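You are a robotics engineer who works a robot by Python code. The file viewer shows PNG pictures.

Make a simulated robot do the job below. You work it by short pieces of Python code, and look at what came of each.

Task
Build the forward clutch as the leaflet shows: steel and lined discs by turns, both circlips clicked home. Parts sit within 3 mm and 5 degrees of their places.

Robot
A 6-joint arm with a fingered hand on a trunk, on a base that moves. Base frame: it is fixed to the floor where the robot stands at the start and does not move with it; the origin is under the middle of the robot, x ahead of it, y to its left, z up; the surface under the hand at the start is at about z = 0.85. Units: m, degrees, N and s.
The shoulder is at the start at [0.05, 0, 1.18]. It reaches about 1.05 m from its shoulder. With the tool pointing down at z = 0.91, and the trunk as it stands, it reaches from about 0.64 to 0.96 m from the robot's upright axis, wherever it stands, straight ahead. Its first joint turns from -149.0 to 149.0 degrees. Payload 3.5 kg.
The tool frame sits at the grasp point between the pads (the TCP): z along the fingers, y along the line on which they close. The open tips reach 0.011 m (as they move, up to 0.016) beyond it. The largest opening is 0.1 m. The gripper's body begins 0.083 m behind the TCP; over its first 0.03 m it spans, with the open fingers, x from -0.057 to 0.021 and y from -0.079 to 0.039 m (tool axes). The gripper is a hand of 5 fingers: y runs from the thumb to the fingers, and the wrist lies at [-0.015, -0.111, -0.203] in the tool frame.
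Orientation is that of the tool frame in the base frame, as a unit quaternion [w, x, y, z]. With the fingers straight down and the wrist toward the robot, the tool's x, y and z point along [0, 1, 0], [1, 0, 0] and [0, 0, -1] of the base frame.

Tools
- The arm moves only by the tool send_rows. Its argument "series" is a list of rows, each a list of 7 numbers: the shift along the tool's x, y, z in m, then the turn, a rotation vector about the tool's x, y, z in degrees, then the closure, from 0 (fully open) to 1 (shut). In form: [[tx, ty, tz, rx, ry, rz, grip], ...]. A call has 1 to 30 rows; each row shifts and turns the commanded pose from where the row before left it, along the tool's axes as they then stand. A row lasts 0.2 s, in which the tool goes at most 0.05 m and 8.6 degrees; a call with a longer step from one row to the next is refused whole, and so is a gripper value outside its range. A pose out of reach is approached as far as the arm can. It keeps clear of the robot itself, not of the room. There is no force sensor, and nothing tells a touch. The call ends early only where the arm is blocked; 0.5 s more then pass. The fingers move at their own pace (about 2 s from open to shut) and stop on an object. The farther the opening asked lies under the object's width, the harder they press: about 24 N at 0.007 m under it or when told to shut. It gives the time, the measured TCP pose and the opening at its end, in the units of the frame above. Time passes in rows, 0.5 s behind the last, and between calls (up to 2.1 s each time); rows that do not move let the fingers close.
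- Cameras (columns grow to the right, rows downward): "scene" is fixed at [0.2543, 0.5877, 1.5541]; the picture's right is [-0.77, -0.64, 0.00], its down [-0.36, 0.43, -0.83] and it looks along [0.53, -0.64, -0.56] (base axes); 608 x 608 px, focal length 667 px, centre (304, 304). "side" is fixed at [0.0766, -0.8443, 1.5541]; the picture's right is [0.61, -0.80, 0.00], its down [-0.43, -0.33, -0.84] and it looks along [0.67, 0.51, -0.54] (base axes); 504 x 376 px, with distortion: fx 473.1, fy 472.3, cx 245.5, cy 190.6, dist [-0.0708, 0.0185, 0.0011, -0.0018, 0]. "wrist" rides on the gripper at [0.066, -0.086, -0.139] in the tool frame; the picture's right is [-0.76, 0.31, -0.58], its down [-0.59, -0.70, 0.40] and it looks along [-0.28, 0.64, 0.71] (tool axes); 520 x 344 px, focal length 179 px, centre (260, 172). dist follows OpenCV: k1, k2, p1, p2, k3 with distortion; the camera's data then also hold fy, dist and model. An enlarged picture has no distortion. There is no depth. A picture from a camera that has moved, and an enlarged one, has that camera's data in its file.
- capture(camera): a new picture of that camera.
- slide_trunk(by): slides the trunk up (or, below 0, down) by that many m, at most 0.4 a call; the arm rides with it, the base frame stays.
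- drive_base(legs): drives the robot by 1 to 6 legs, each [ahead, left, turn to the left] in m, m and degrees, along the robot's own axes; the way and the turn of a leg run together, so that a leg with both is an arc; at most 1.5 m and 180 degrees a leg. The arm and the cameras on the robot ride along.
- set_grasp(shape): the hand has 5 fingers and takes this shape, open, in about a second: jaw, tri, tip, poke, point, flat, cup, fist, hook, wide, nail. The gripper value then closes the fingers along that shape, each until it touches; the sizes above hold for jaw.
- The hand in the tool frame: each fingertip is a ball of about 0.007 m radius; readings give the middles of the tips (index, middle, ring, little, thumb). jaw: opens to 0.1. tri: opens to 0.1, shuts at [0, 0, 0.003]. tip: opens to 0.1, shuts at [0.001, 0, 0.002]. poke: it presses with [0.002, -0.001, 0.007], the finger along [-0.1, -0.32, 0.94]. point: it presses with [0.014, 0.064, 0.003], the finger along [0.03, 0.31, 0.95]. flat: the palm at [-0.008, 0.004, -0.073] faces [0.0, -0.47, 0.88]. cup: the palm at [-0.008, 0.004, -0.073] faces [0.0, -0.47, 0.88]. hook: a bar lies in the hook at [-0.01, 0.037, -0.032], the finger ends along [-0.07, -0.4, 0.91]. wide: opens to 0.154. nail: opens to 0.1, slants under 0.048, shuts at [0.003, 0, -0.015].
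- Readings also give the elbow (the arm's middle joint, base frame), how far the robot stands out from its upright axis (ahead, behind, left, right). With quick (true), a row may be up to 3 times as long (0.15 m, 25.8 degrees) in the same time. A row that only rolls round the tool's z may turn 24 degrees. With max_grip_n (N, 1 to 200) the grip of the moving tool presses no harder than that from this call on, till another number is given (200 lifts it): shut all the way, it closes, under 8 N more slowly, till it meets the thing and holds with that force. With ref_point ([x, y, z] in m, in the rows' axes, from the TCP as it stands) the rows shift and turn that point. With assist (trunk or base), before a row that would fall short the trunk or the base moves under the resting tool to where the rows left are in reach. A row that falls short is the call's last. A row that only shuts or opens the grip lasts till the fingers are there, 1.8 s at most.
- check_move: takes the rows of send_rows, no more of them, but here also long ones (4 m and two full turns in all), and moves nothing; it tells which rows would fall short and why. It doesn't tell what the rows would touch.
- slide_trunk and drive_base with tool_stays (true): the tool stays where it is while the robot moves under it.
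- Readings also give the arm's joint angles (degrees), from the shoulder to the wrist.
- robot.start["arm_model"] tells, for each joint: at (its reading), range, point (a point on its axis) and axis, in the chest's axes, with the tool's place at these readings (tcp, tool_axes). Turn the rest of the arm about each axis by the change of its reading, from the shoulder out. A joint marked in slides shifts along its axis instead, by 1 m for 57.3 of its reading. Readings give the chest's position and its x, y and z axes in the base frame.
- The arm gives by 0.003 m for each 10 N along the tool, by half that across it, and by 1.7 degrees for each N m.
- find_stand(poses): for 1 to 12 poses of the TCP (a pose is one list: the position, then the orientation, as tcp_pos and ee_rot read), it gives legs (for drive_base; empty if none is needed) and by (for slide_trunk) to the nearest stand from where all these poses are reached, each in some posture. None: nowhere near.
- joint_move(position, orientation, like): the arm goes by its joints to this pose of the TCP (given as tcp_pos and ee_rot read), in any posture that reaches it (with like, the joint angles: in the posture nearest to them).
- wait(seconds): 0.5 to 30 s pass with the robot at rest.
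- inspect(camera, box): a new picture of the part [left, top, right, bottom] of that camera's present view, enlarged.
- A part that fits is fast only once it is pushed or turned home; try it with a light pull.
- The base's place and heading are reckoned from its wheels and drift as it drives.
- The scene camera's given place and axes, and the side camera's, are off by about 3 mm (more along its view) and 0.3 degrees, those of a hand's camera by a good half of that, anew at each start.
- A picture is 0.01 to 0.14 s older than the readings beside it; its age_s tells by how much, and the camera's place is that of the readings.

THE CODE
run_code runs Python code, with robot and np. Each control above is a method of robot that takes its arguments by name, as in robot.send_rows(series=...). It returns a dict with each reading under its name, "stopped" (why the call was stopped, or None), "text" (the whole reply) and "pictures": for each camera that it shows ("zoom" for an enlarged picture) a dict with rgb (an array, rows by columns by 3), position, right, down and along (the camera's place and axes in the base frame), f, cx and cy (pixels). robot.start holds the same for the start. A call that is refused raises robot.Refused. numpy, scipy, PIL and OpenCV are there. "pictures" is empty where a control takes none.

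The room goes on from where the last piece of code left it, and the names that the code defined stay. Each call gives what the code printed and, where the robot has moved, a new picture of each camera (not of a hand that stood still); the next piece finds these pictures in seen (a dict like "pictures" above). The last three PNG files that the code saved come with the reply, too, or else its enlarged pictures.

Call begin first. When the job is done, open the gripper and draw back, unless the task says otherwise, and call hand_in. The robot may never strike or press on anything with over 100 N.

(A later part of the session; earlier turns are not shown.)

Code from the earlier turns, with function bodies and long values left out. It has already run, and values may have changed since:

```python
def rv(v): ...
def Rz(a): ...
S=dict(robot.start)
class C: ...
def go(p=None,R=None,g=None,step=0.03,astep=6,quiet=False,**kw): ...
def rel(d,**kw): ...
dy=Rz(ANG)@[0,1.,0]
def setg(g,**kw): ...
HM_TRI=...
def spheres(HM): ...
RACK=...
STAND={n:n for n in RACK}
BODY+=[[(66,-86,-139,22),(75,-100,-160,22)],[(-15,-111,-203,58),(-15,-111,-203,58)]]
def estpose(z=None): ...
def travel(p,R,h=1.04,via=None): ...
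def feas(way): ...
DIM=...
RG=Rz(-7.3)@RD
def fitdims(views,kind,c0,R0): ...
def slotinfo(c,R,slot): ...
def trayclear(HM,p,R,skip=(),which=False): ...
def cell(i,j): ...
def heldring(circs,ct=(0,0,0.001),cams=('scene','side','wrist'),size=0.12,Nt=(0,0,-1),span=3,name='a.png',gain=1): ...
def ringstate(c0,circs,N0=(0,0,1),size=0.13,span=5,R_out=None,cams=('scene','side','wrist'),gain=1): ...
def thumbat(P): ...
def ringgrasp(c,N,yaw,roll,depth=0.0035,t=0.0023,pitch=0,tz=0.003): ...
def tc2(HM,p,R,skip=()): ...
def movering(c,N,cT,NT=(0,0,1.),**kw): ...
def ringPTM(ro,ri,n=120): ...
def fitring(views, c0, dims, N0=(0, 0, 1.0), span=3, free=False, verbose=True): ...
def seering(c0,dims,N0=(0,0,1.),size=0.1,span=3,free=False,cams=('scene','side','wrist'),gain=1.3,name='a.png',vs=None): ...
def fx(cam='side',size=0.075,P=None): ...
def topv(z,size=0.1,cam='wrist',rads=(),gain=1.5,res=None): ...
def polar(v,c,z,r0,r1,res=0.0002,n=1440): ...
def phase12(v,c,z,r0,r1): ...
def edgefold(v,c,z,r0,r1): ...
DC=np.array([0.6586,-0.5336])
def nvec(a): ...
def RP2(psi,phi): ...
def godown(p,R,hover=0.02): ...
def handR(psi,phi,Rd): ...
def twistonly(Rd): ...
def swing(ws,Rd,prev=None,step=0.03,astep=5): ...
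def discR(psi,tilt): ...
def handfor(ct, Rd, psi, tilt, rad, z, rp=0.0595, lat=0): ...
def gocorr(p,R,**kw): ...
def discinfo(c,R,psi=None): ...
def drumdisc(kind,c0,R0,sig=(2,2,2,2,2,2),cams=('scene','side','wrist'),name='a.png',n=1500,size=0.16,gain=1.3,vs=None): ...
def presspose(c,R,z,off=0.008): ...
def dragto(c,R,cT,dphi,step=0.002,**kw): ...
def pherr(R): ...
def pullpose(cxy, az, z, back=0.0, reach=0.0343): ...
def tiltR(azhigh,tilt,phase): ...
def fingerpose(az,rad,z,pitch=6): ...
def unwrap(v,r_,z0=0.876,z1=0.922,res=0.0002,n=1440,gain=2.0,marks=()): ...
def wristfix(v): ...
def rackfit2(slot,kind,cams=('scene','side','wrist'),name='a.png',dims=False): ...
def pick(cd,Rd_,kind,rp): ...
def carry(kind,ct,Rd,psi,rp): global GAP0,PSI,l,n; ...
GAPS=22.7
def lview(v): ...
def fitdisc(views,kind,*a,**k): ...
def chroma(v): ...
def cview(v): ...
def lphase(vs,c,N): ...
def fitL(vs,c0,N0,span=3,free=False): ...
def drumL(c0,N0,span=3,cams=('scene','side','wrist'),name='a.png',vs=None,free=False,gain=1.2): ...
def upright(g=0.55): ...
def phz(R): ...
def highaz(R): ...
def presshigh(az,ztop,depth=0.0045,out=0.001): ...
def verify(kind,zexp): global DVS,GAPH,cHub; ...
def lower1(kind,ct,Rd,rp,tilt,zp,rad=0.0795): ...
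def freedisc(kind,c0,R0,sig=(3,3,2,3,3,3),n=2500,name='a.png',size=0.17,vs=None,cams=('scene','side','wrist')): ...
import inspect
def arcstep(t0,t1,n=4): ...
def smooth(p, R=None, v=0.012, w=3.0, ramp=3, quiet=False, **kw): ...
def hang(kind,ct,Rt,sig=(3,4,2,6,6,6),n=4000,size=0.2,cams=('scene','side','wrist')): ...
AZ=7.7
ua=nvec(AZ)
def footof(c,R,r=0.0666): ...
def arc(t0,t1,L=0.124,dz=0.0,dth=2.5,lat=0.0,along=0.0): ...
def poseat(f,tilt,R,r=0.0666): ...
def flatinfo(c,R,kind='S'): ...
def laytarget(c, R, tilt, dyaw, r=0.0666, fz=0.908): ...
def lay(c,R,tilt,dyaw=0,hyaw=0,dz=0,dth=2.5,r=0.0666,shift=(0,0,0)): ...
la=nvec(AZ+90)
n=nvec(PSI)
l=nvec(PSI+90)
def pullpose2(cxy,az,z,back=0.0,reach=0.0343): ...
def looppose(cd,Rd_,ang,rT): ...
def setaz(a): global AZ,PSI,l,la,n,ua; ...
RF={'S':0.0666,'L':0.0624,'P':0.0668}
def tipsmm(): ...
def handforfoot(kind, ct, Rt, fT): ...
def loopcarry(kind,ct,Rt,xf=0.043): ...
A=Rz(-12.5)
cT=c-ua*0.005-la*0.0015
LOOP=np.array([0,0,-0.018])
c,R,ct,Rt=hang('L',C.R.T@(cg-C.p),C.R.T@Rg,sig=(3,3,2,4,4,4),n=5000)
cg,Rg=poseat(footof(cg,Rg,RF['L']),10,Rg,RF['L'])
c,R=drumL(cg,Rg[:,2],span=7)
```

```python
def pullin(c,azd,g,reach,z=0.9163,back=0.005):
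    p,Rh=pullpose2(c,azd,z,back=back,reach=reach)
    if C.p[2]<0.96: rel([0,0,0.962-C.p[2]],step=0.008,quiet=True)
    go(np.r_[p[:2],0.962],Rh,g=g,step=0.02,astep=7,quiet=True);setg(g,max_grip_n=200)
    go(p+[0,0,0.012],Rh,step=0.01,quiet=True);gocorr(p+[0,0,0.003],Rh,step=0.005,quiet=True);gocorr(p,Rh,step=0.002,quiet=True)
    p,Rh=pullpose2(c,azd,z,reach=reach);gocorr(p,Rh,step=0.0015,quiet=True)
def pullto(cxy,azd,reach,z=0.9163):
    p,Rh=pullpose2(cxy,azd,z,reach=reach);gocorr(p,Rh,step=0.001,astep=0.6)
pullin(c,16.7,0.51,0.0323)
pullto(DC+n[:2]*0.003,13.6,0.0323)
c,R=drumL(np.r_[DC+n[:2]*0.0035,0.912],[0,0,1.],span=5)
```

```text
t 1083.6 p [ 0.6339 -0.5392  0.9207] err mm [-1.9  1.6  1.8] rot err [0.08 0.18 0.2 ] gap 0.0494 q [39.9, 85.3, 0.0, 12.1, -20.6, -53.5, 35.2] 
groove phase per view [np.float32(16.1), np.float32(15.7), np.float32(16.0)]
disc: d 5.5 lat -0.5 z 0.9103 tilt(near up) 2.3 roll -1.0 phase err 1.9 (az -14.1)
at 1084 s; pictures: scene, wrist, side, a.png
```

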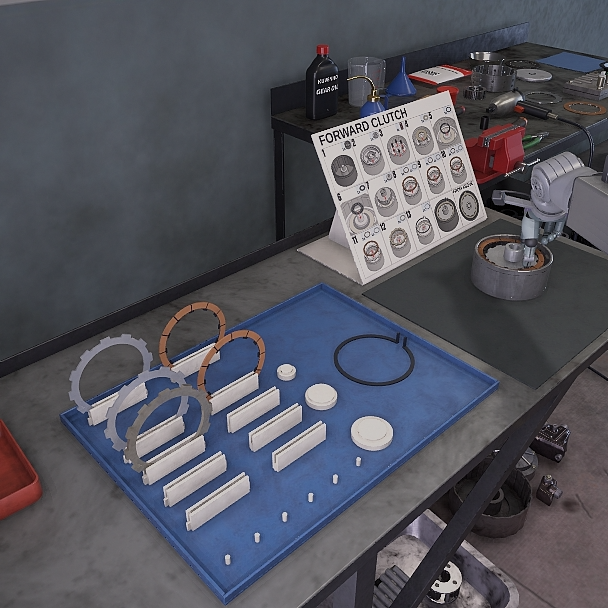

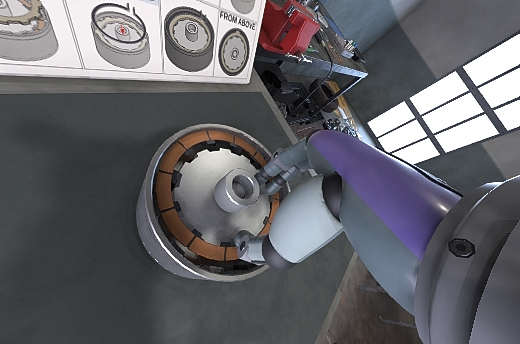

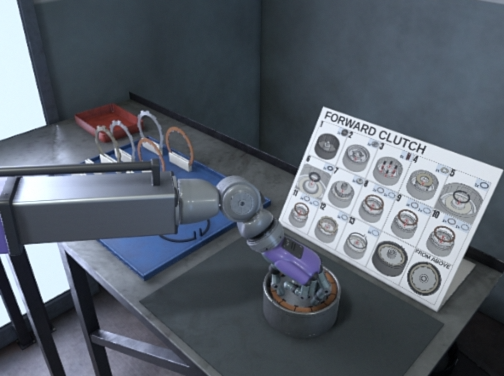

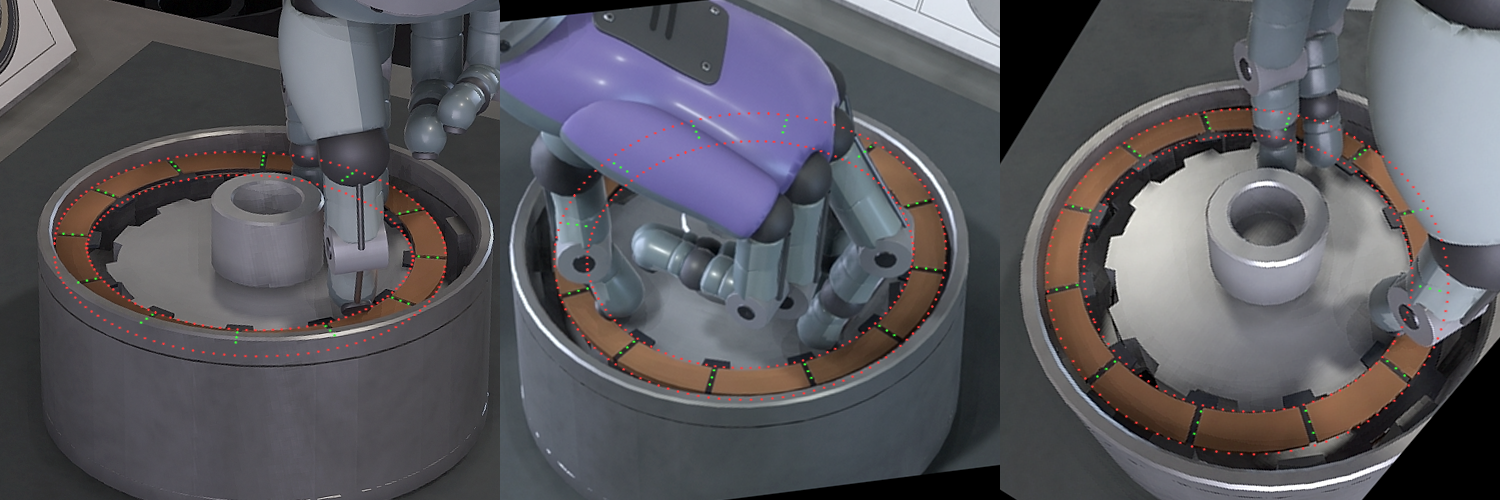

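```python
rel(n*0.003,step=0.002,quiet=True)
p,Rh=pullpose2(c,14.5,0.9150,back=0.001,reach=0.0335);gocorr(p,Rh,step=0.002,quiet=True)
print(estpose()[0]-p)
pullto(DC+n[:2]*0.0015+l[:2]*0.0003,11.0,0.0335,z=0.9150)
c,R=drumL(np.r_[DC+n[:2]*0.002,0.910],[0,0,1.],span=3)
```

```text
[-0.0008  0.0003 -0.0006]
t 1086.4 p [ 0.6327 -0.5387  0.9187] err mm [-0.6  0.9  0.2] rot err [ 0.05  0.04 -0.02] gap 0.0495 q [39.6, 85.2, 0.0, 12.0, -22.4, -54.3, 39.0] 
groove phase per view [np.float32(15.8), np.float32(15.2), np.float32(15.4)]
disc: d 3.2 lat -0.2 z 0.9097 tilt(near up) 2.2 roll -0.3 phase err 1.4 (az -14.6)
at 1086 s; pictures: scene, wrist, side, a.png
```

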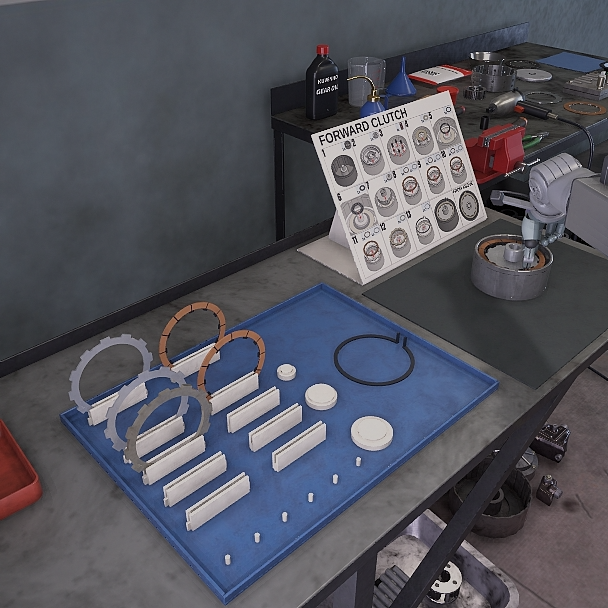

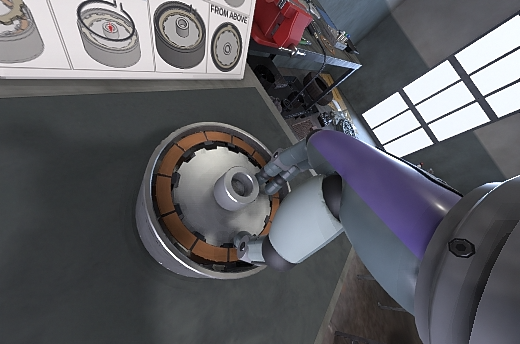

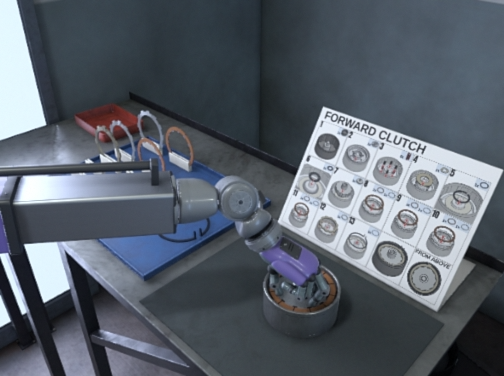

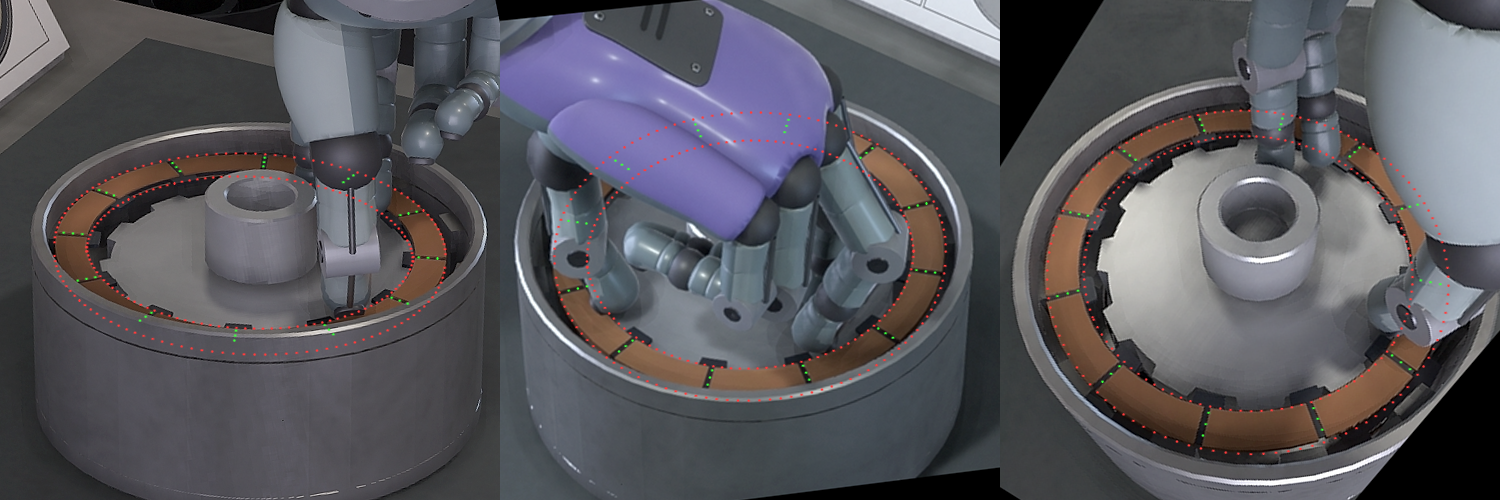

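```python
def turnpull(dyaw,dxy,cen=None,step=0.0006):
    cen=np.r_[DC,0] if cen is None else np.r_[cen[:2],0];A=Rz(dyaw)
    go(cen+A@(C.p-cen)+np.r_[dxy[:2],0],A@C.R,step=step,astep=0.5)
turnpull(-2.5,-n*0.0016,c)
c,R=drumL(np.r_[DC+n[:2]*0.0016,0.9097],[0,0,1.],span=3)
```

```text
t 1087.8 p [ 0.6283 -0.5385  0.9197] err mm [-3.2 -0.2  1.2] rot err [ 0.16  0.05 -0.31] gap 0.0495 q [39.3, 85.2, 0.0, 12.0, -24.1, -55.6, 42.4] 
groove phase per view [np.float32(15.7), np.float32(25.4), np.float32(10.8)]
disc: d -0.3 lat 0.1 z 0.9007 tilt(near up) -3.7 roll -9.2 phase err -3.6 (az 10.4)
at 1088 s; pictures: scene, wrist, side, a.png
```

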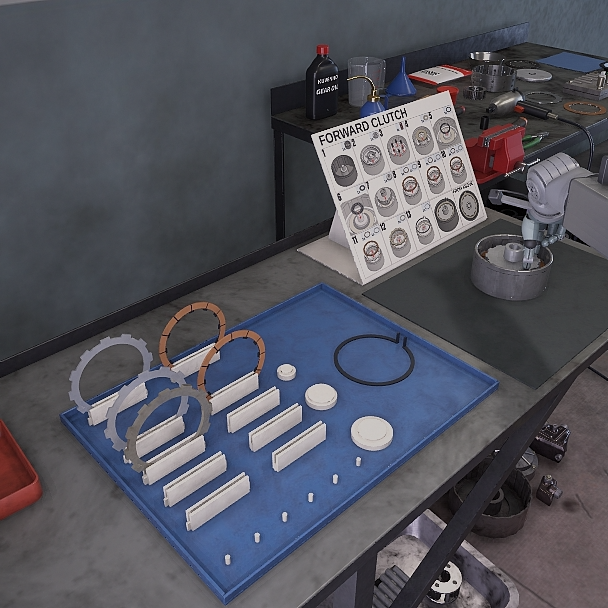

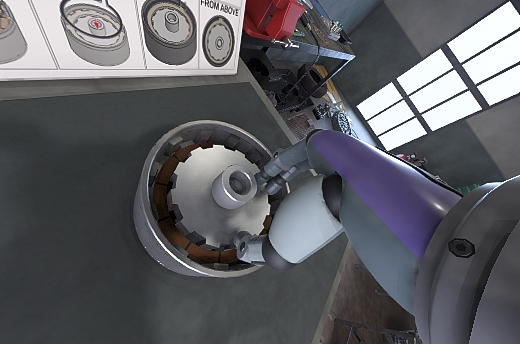

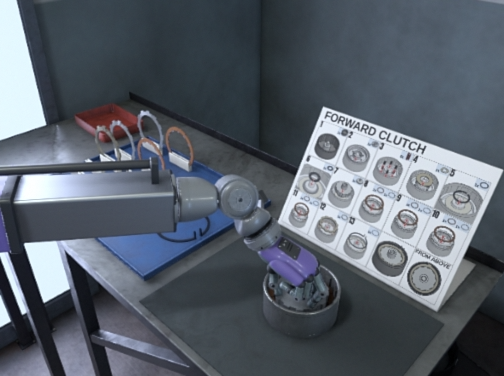

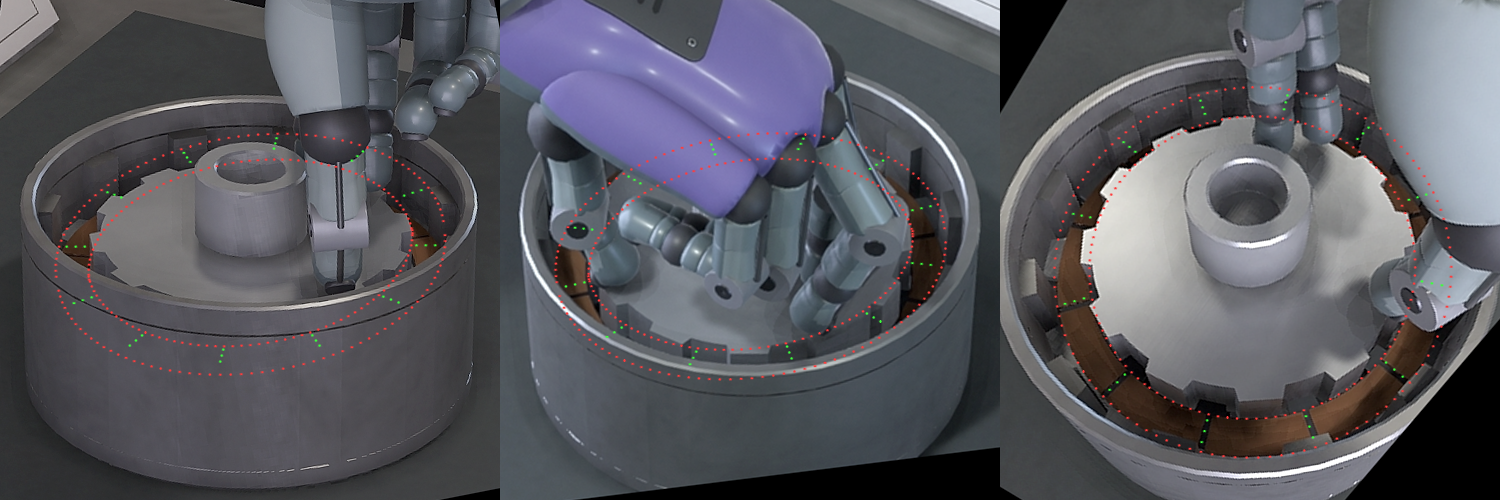

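```python
rel(n*0.002+[0,0,0.003],step=0.003,quiet=True)
c,R=verify('L',0.893)
```

```text
locate n 8 res 0.18 tool-cmd mm [-2.09  0.19 -0.44] deg [ 0.39 -0.   -0.02]
fit c [ 0.658  -0.5339  0.9307] N [-0.0064 -0.0024  1.    ] tilt deg 0.39 score [0.242 0.242 0.242 0.242 0.242]
fit c [ 0.6587 -0.5337  0.9202] N [0. 0. 1.] tilt deg 0.0 score [0.267 0.267 0.267 0.267 0.267]
hub phase -2.3207194907064554 0.5347782011904401
groove phase per view [np.float32(11.2), np.float32(11.5), np.float32(11.5)]
disc: d -1.2 lat -0.1 z 0.8928 tilt(near up) 0.0 roll 0.1 phase err -2.5 (az 11.5)
wrist fix [ 0.17 -0.17  0.96]
at 1092 s; pictures: scene, wrist, side, a.png, b.png
```

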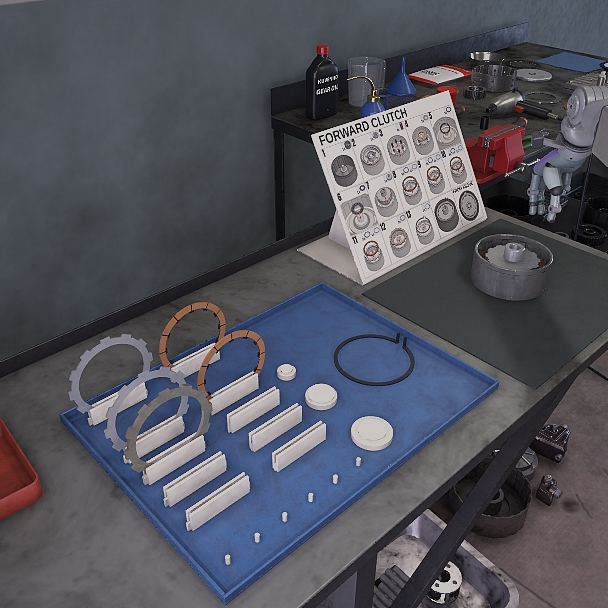

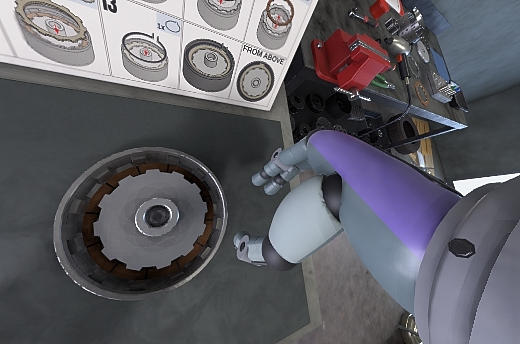

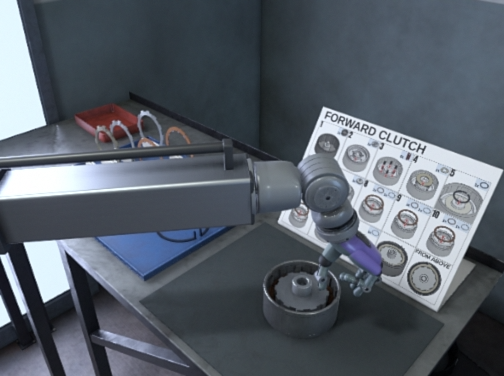

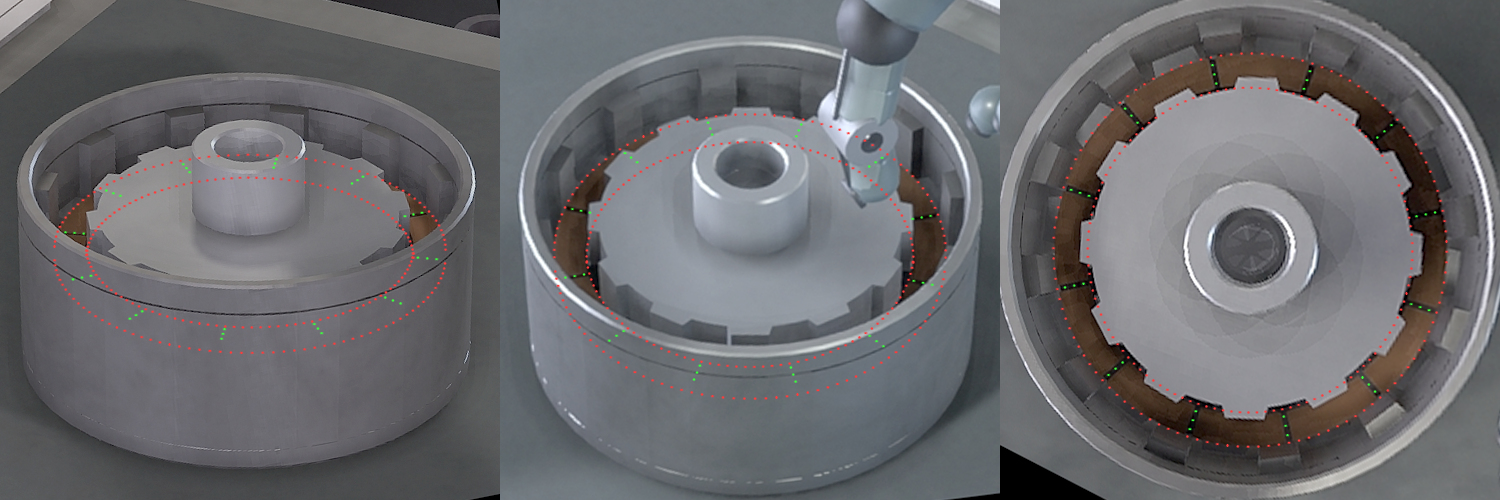

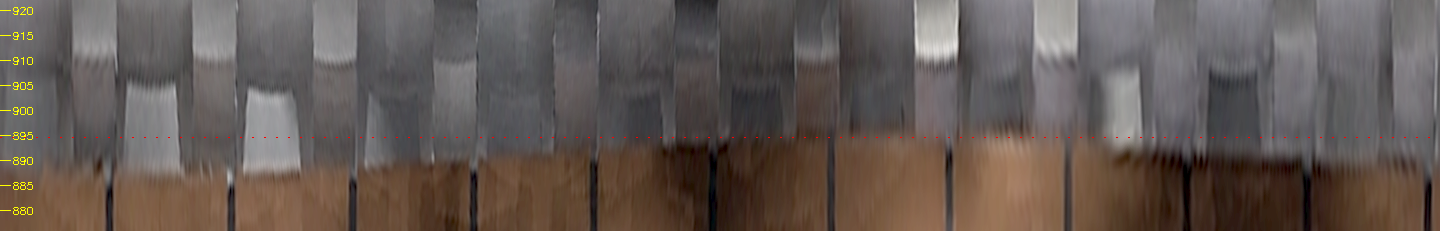

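```python
GAPH=12.7;GAP0=GAPS
s_='S3';kind='S'
rel([0,0,max(0.002,1.02-C.p[2])],g=0.75,step=0.02,quiet=True)
travel(np.r_[RACK[s_],1.04]+dy*-0.02,RG,h=1.045)
cd,Rd_=rackfit2(s_,kind)
p,Rh=looppose(cd,Rd_,0,0.0523-0.012)
print(p,[tc2(HM_TRI,p+[0,0,h],Rh,skip=(s_,)) for h in (0,0.01,0.02,0.03)],feas([(p+[0,0,0.05],Rh),(p,Rh)]))
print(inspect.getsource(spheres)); print(HM_TRI)
```

```text
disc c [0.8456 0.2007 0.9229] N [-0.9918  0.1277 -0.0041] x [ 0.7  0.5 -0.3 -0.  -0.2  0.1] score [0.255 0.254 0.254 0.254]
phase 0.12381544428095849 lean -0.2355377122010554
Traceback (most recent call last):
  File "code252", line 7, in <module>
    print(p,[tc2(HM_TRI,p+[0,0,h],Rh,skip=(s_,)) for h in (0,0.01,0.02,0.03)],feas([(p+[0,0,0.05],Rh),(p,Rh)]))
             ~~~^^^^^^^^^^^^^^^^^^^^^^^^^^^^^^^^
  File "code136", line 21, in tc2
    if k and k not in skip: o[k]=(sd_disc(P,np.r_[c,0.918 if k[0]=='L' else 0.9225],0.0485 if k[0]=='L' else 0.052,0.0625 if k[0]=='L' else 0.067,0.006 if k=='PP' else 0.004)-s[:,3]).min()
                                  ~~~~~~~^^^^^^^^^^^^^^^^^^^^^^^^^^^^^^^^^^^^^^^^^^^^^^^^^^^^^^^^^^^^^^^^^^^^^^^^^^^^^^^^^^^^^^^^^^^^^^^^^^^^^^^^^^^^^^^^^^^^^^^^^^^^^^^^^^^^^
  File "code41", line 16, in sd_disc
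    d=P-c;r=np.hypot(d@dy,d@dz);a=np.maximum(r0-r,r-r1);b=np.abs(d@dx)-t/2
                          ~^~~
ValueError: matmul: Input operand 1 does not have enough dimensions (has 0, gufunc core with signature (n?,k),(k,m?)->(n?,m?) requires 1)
at 1101 s; pictures: scene, wrist, side, a.png
```

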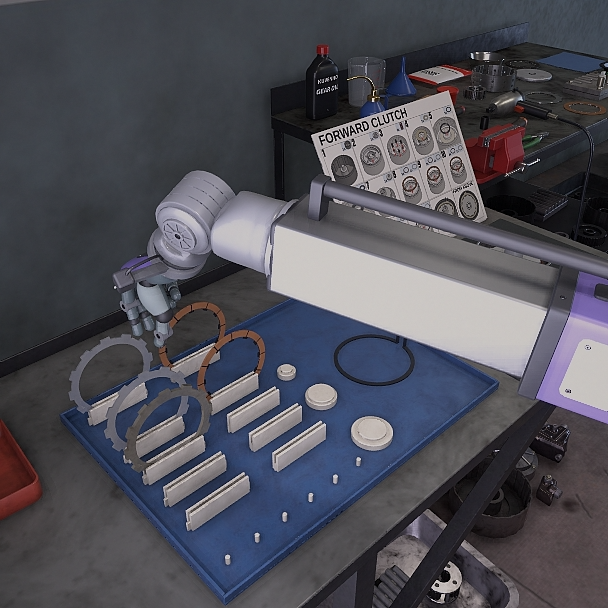

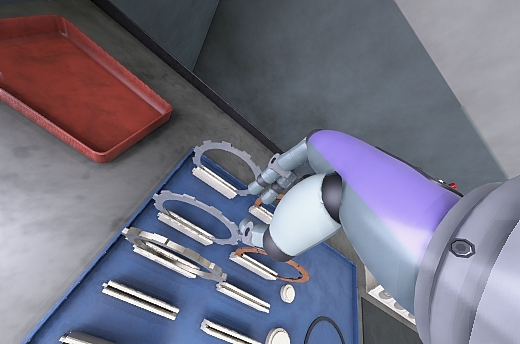

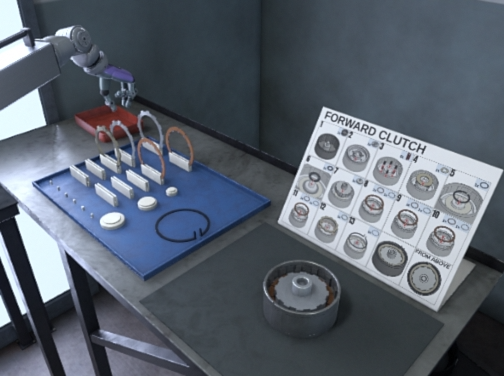

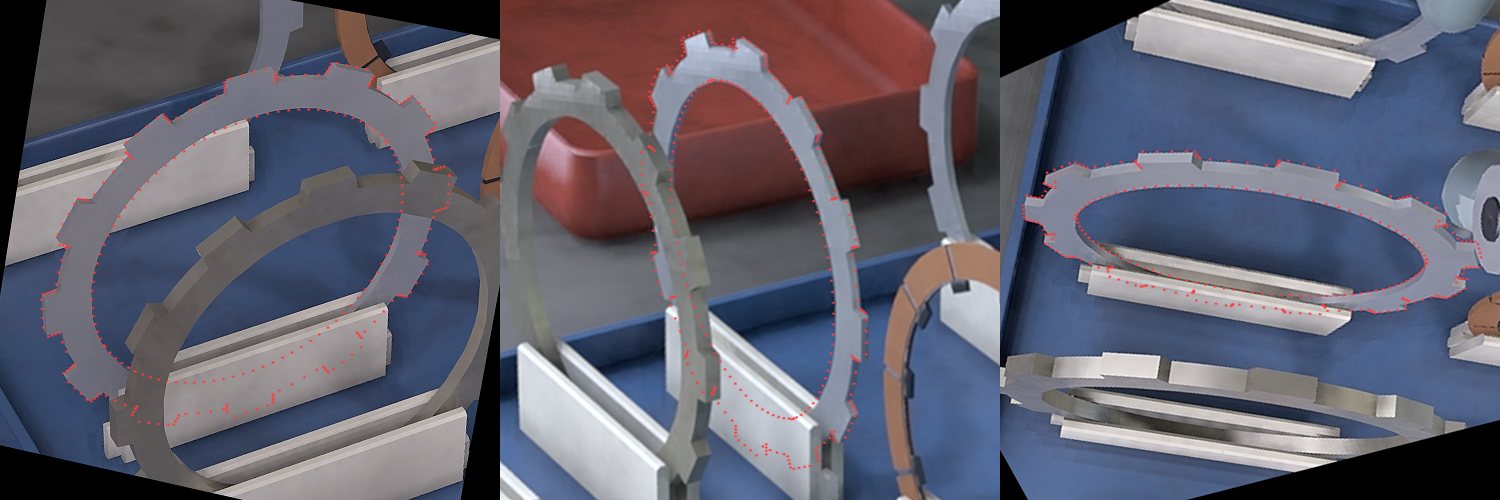

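```python
dz=np.array([0,0,1.])
print(p,[tc2(HM_TRI,p+[0,0,h],Rh,skip=(s_,)) for h in (0,0.01,0.02,0.03)],feas([(p+[0,0,0.05],Rh),(p,Rh)]))
print(HM_TRI); print(BODY)
```

```text
[0.8455 0.2008 0.9632] [('PP', np.float64(7.2)), ('PP', np.float64(10.9)), ('PP', np.float64(14.4)), ('PP', np.float64(20.2))] ok
[[(10, 27, -80, 9), (9.5, 20, -37, 8), (9, 14, -13, 7.5), (8.5, 11, 3, 7)], [(-15, 28, -80, 9), (-12, 36, -33, 8), (-10, 21, -8, 7.5), (-9, 11, 3.5, 7)], [(-35, 22, -82, 9), (-30, 24, -36, 8), (-26, -2, -40, 7.5), (-23.5, -17, -41, 7)], [(-52, 12, -88, 9), (-45, 18, -46, 8), (-38, -2, -48, 7.5), (-33.5, -16, -49, 7)], [(0, -28, -100, 15), (0, -35, -70, 16), (0, -36, -49, 11), (0, -25, -17, 10), (0, -12.5, 2.7, 7)]]
[[(10, 27, -80, 11), (8, -20, -108, 17)], [(-15, 28, -80, 11), (-15, -20, -108, 20)], [(-35, 22, -82, 11), (-33, -20, -108, 18)], [(-52, 12, -88, 11), (-42, -25, -110, 17)], [(np.float64(22.0), np.float64(-55.0), np.float64(-128.0), 11), (np.float64(22.0), np.float64(-85.0), np.float64(-168.0), 11)], [(np.float64(17.042939940024233), np.float64(-40.2), np.float64(-139.1), 11), (np.float64(17.042939940024233), np.float64(-70.2), np.float64(-179.1), 11)], [(np.float64(3.5000000000000036), np.float64(-29.365648047980617), np.float64(-147.22576396401453), 11), (np.float64(3.5000000000000036), np.float64(-59.36564804798061), np.float64(-187.22576396401453), 11)], [(np.float64(-14.999999999999998), np.float64(-25.4), np.float64(-150.2), 11), (np.float64(-14.999999999999998), np.float64(-55.4), np.float64(-190.2), 11)], [(np.float64(-33.49999999999999), np.float64(-29.365648047980613), np.float64(-147.22576396401453), 11), (np.float64(-33.49999999999999), np.float64(-59.36564804798061), np.float64(-187.22576396401453), 11)], [(np.float64(-47.04293994002423), np.float64(-40.2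), np.float64(-139.1), 11), (np.float64(-47.04293994002423), np.float64(-70.2), np.float64(-179.1), 11)], [(np.float64(-52.0), np.float64(-54.99999999999999), np.float64(-128.0), 11), (np.float64(-52.0), np.float64(-85.0), np.float64(-168.0), 11)], [(np.float64(-47.042939940024226), np.float64(-69.80000000000001), np.float64(-116.9), 11), (np.float64(-47.042939940024226), np.float64(-99.80000000000001), np.float64(-156.9), 11)], [(np.float64(-33.500000000000014), np.float64(-80.63435195201937), np.float64(-108.77423603598547), 11), (np.float64(-33.500000000000014), np.float64(-110.63435195201937), np.float64(-148.77423603598547), 11)], [(np.float64(-15.000000000000007), np.float64(-84.6), np.float64(-105.8), 11), (np.float64(-15.000000000000007), np.float64(-114.6), np.float64(-145.8), 11)], [(np.float64(3.5000000000000036), np.float64(-80.63435195201939), np.float64(-108.77423603598547), 11), (np.float64(3.5000000000000036), np.float64(-110.63435195201939), np.float64(-148.77423603598547), 11)], [(np.float64(17.04293994002422), np.float64(-69.80000000000001), np.float64(-116.89999999999999), 11), (np.float64(17.04293994002422), np.float64(-99.80000000000001), np.float64(-156.89999999999998), 11)], [(68, -91, -146, 17), (72, -99, -155, 17)], [(-15, -111, -203, 58), (-15, -111, -203, 58)], [(70, -95, -150, 8), (20, -90, -170, 8)]]
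at 1101 s; pictures: scene, wrist, side
```

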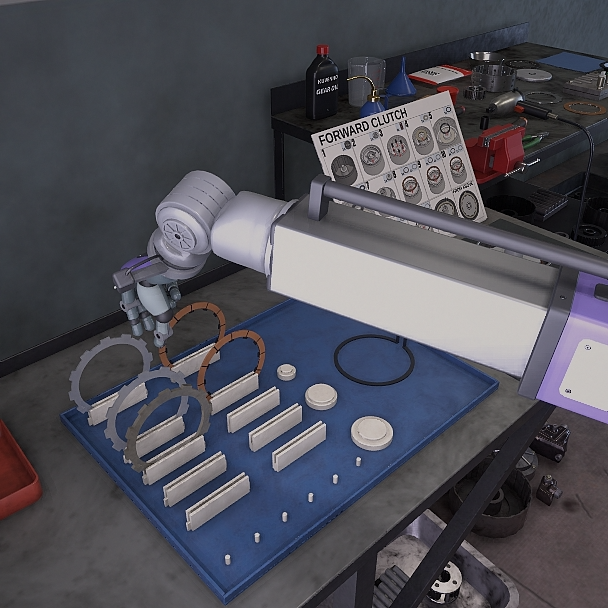

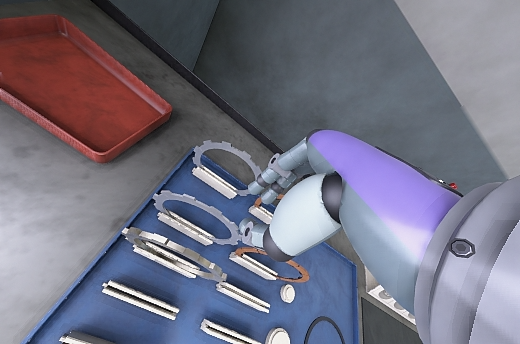

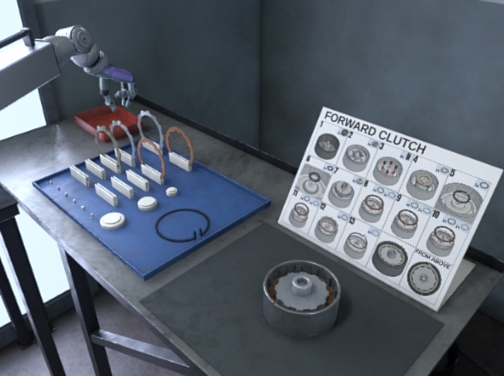

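```python
print(feas([(np.r_[p[:2],1.115],Rh),(np.array([0.69,-0.1,1.115]),Rh)]))
def loopgrab(p,Rh,g0=0.72,off=0.0,force=15):
    o=Rh[:,1]*off
    go(p+o+[0,0,0.055],Rh,g=g0,step=0.015,quiet=True);setg(g0,max_grip_n=200)
    gocorr(p+o+[0,0,0.043],Rh,step=0.008,quiet=True)
    go(C.p-[0,0,0.038],step=0.006,quiet=True);gocorr(p,Rh,step=0.003)
    setg(1.0,max_grip_n=8);print(tipsmm())
    setg(1.0,max_grip_n=force);robot.wait(seconds=0.5);print((np.array(robot.wait(seconds=0.5)['fingertips'])[[0,1,4]]*1000).round(1).tolist())
loopgrab(p,Rh,g0=0.85,off=0.0015,force=18)
smooth(C.p+[0,0,0.012],v=0.003,quiet=True);print(tipsmm())
```

```text
ok
t 1105.2 p [0.8458 0.1994 0.965 ] err mm [ 0.9 -1.7  4. ] rot err [ 0.28 -0.05 -0.48] gap 0.015 q [-16.3, 89.0, 0.0, 13.1, -17.3, -55.3, 29.4] 
[[8.2, 5.3, 1.8], [-8.8, 3.0, 2.8], [-0.5, -4.1, 2.2]]
[[8.3, 4.9, 0.4], [-8.8, 1.0, 3.7], [0.8, -1.3, 0.9]]
[[8.3, 4.9, 0.4], [-8.8, 1.0, 3.7], [0.8, -1.3, 0.9]]
at 1110 s; pictures: scene, wrist, side
```

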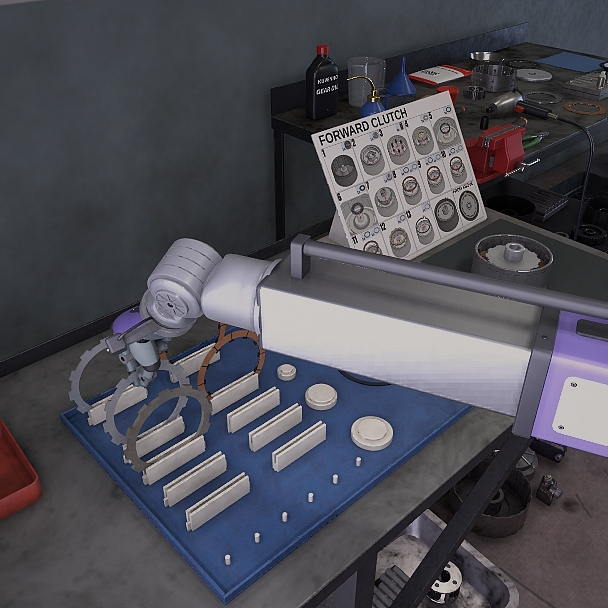

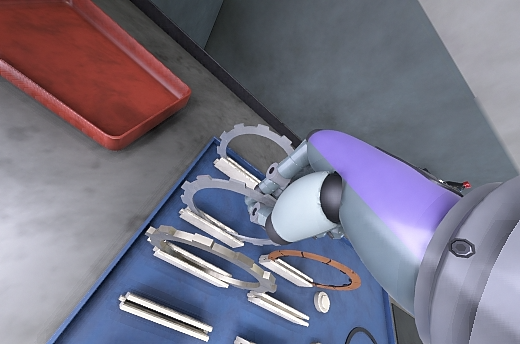

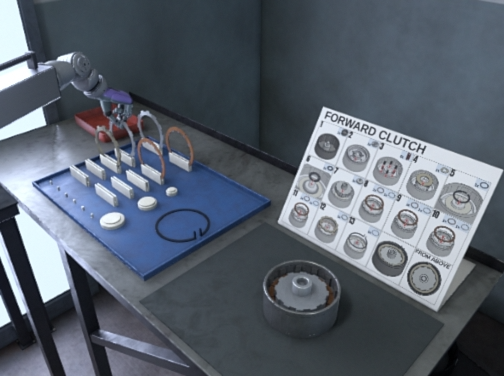

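```python
print(DIM.keys(), S['tcp_pos'],C.p)
ct=np.array([0,0,0.040]);Rt=Rh.T@Rd_
c,R,ct,Rt=hang('S',ct,Rt,sig=(2,2,3,2,2,4),n=3000)
cP,RP_=rackfit2('PP','P',name='b.png')
```

```text
dict_keys(['S', 'P', 'L']) [0.8463, 0.2006, 0.9757] [0.8449 0.2011 0.973 ]
disc c [0.8464 0.2002 0.9341] N [-0.9935  0.1138  0.0051] x [ 1.1 -0.6 -1.5  0.6  0.6 -0. ] score [0.199 0.199 0.199 0.199]
tilt 89.7 high az -6.5 tooth az 43.8
in tool [-0.6  1.5 38.9] N [-0.009 -1.    -0.01 ] spin 0.1 tips [[8.3, 4.9, 0.4], [-8.8, 1.0, 3.7], [0.8, -1.3, 0.9]]
disc c [0.7963 0.2069 0.9226] N [-0.9917  0.1283 -0.0033] x [ 0.4  0.3 -0.5 -0.1 -0.2  0.1] score [0.222 0.222 0.222 0.222]
phase 0.06649633960564397 lean -0.18956956593192215
at 1110 s; pictures: a.png, b.png
```

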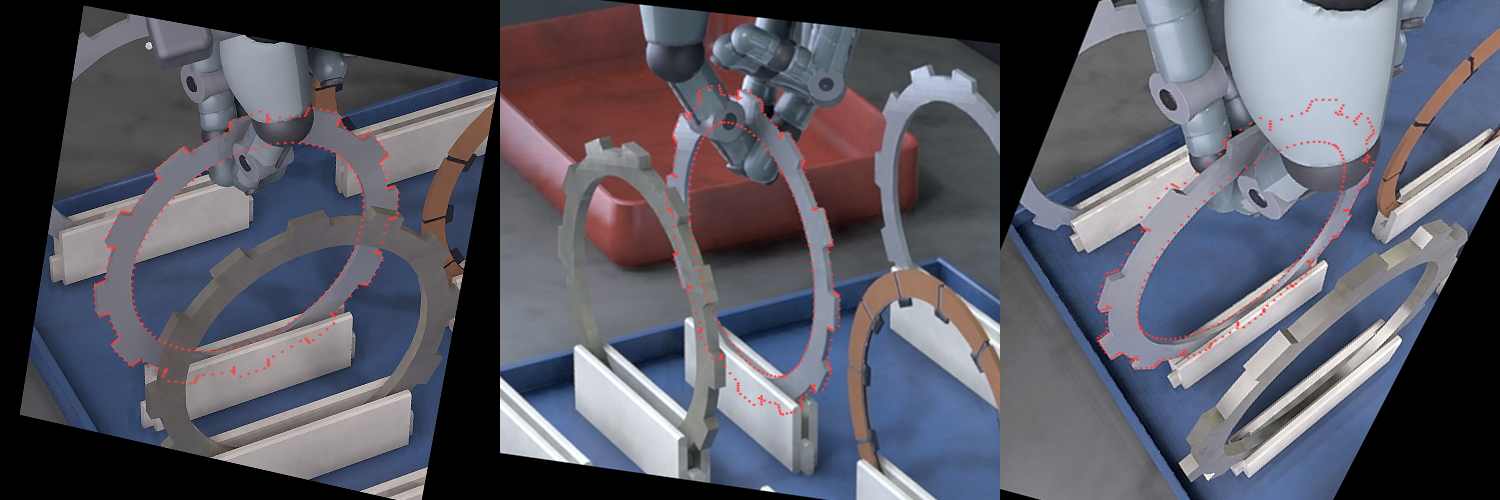

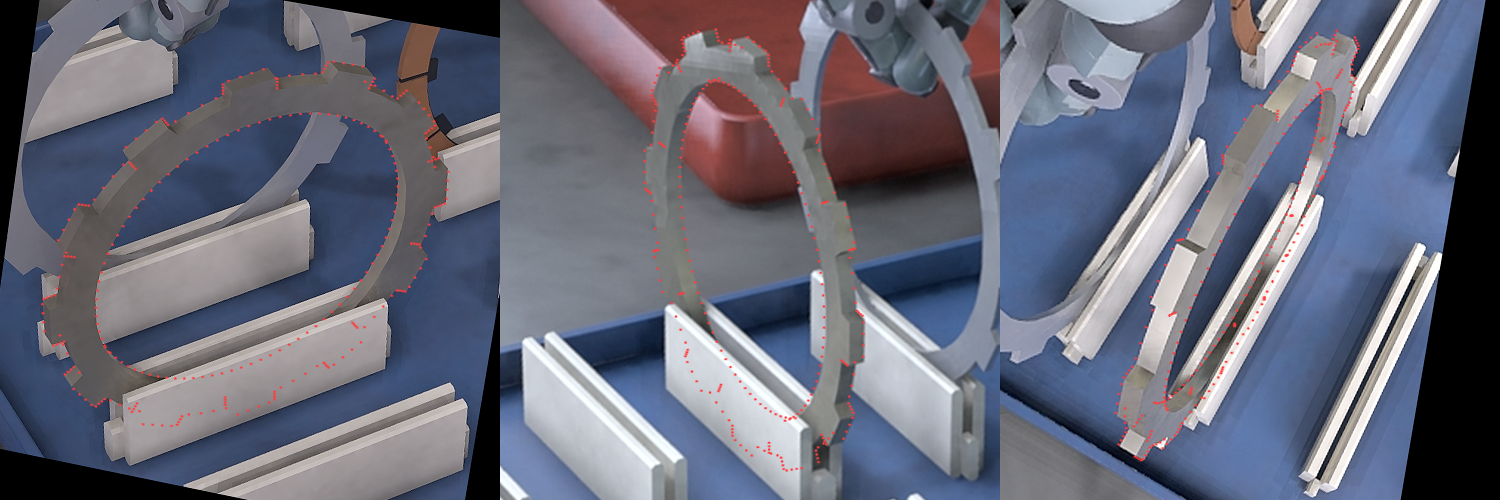

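```python
smooth(C.p+[0,0,0.03],v=0.004);print(tipsmm())
robot.wait(seconds=1.5)
c,R,ct,Rt=hang('S',ct+[0,-0.003,0],rv([-4,0,0])@Rt,sig=(2,4,2,6,6,6),n=5000)
```

```text
t 1112.6 p [0.8449 0.2009 1.0054] err mm [ 0.  -0.2  2.4] rot err [ 0.28 -0.05 -0.48] gap 0.0 q [-16.3, 92.4, 0.0, 13.2, -16.7, -58.6, 28.3] 
[[8.3, 4.9, 0.4], [-9.3, 2.4, 2.6], [0.8, -1.3, 0.9]]
disc c [0.8466 0.2007 0.965 ] N [-0.9993  0.0384 -0.0023] x [ 0.7  0.5 -3.1  4.5  3.7  0.1] score [0.22 0.22 0.22 0.22]
tilt 89.9 high az 177.8 tooth az 99.4
in tool [-0.   1.5 38. ] N [-0.085 -0.996 -0.003] spin 0.4 tips [[8.3, 4.9, 0.4], [-9.3, 2.4, 2.6], [0.8, -1.3, 0.9]]
at 1114 s; pictures: scene, wrist, side, a.png
```

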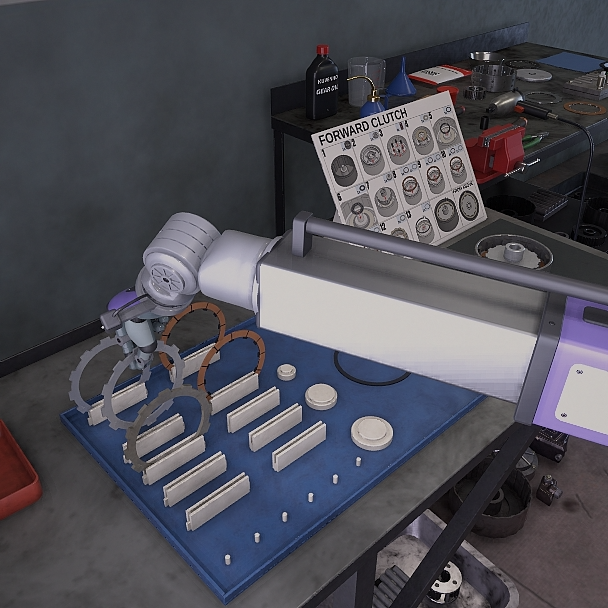

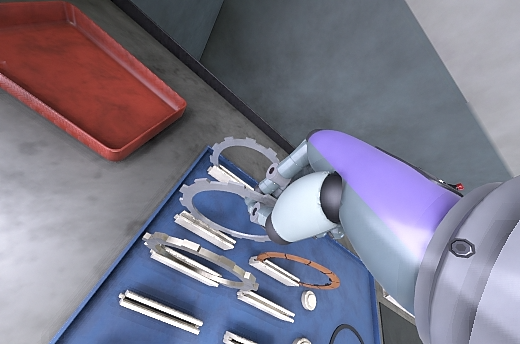

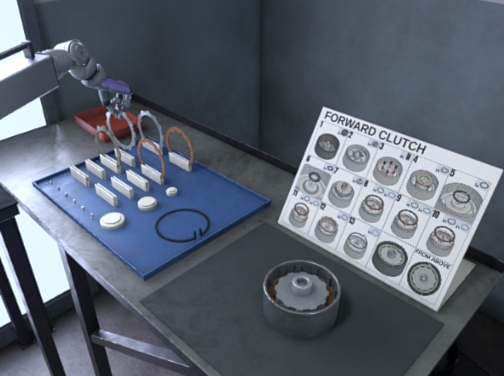

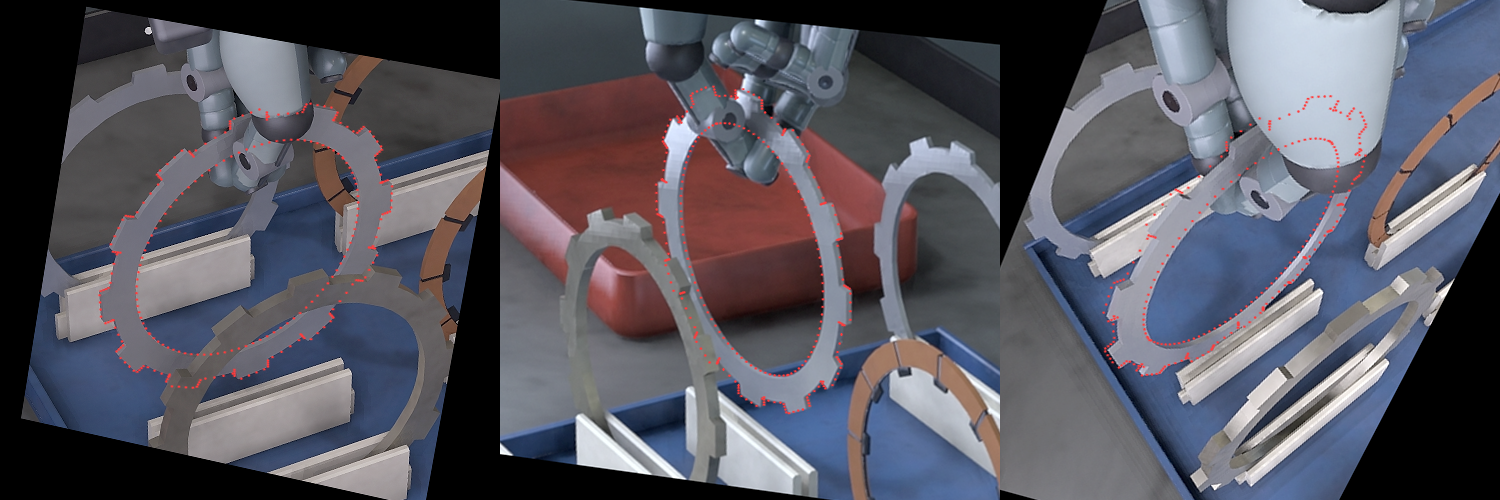

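```python
STAND['S3']=None
def ntilt(R):
    N=R[:,2]*(-1 if R[:,2]@(ua*-1+dz*0.3)<0 else 1)
    return N,np.degrees(np.arccos(N[2])),np.degrees(np.arctan2(-N[1],-N[0]))
def laytarget(c,R,tilt,dyaw,r=0.0666,fz=0.9080):
    f=footof(c,R,r);N,t0,az=ntilt(R);loop=C.p+C.R@LOOP
    def pose_(k):
        A=Rz(dyaw*k)@rv(nvec(az-90)*(tilt-t0)*k)
        return f+A@(c-f),A@R,f+A@(loop-f)
    return pose_,t0
def flatinfo(c,R,kind='S'):
    N,t0,az=ntilt(R)
    Rf=rv(nvec(az-90)*(-t0))@R;ph=np.degrees(np.arctan2(Rf[1,0],Rf[0,0]))
    e=(ph-GAP0+15)%30-15
    print('tilt %.1f az-AZ %.1f spin vs steepest %.1f; flat phase err %.1f; hand yaw-AZ %.1f'%(t0,az-AZ,(ph-az+15)%30-15,e,np.degrees(np.arctan2(C.R[1,1],C.R[0,1]))-AZ))
    return e
def loopcarry(kind,ct,Rt,xf=0.043,h=1.115):
    p,Rh=handforfoot(kind,ct,Rt,np.r_[DC,0.9072]-ua*xf);p[2]=1.045
    smooth(np.r_[C.p[:2],h],v=0.008,quiet=True);print(tipsmm())
    smooth(np.array([0.74,-0.10,h]),v=0.014,quiet=True);print(tipsmm())
    smooth(np.array([0.69,-0.28,1.05]),v=0.014,quiet=True)
    smooth(p,Rh,v=0.014);robot.wait(seconds=1.5)
GAP0=GAPS;setaz(-7.3)
loopcarry('S',ct,Rt)
c,R,ct,Rt=hang('S',ct,Rt,sig=(2,3,2,4,4,4),n=4000);f=footof(c,R,0.067);flatinfo(c,R);
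```

```text
[[8.3, 4.9, 0.4], [-9.3, 2.4, 2.6], [0.8, -1.3, 0.9]]
[[8.3, 4.9, 0.4], [-9.3, 2.4, 2.6], [0.8, -1.3, 0.9]]
t 1132.6 p [ 0.6116 -0.5278  1.0449] err mm [-3.   0.  -0.1] rot err [ 0.27  0.22 -0.18] gap 0.0 q [49.1, 95.9, 0.0, 12.1, 23.1, -66.9, -40.2] 
disc c [ 0.6139 -0.5293  1.005 ] N [-0.9951  0.0982 -0.0149] x [-2.  -1.4  2.   1.7 -1.1  0.5] score [0.222 0.222 0.222 0.222]
tilt 89.1 high az 174.4 tooth az 129.0
in tool [-1.5 -0.4 40. ] N [-0.114 -0.993  0.015] spin 0.8 tips [[8.3, 4.9, 0.4], [-9.3, 2.4, 2.6], [1.1, 0.1, 0.4]]
foot: along -43.8 lat -1.3 z 0.9380 | centre along -44.8 lat -1.4
tilt 90.9 az-AZ 1.7 spin vs steepest 0.9; flat phase err 2.5; hand yaw-AZ -4.9
at 1134 s; pictures: scene, wrist, side, a.png
```

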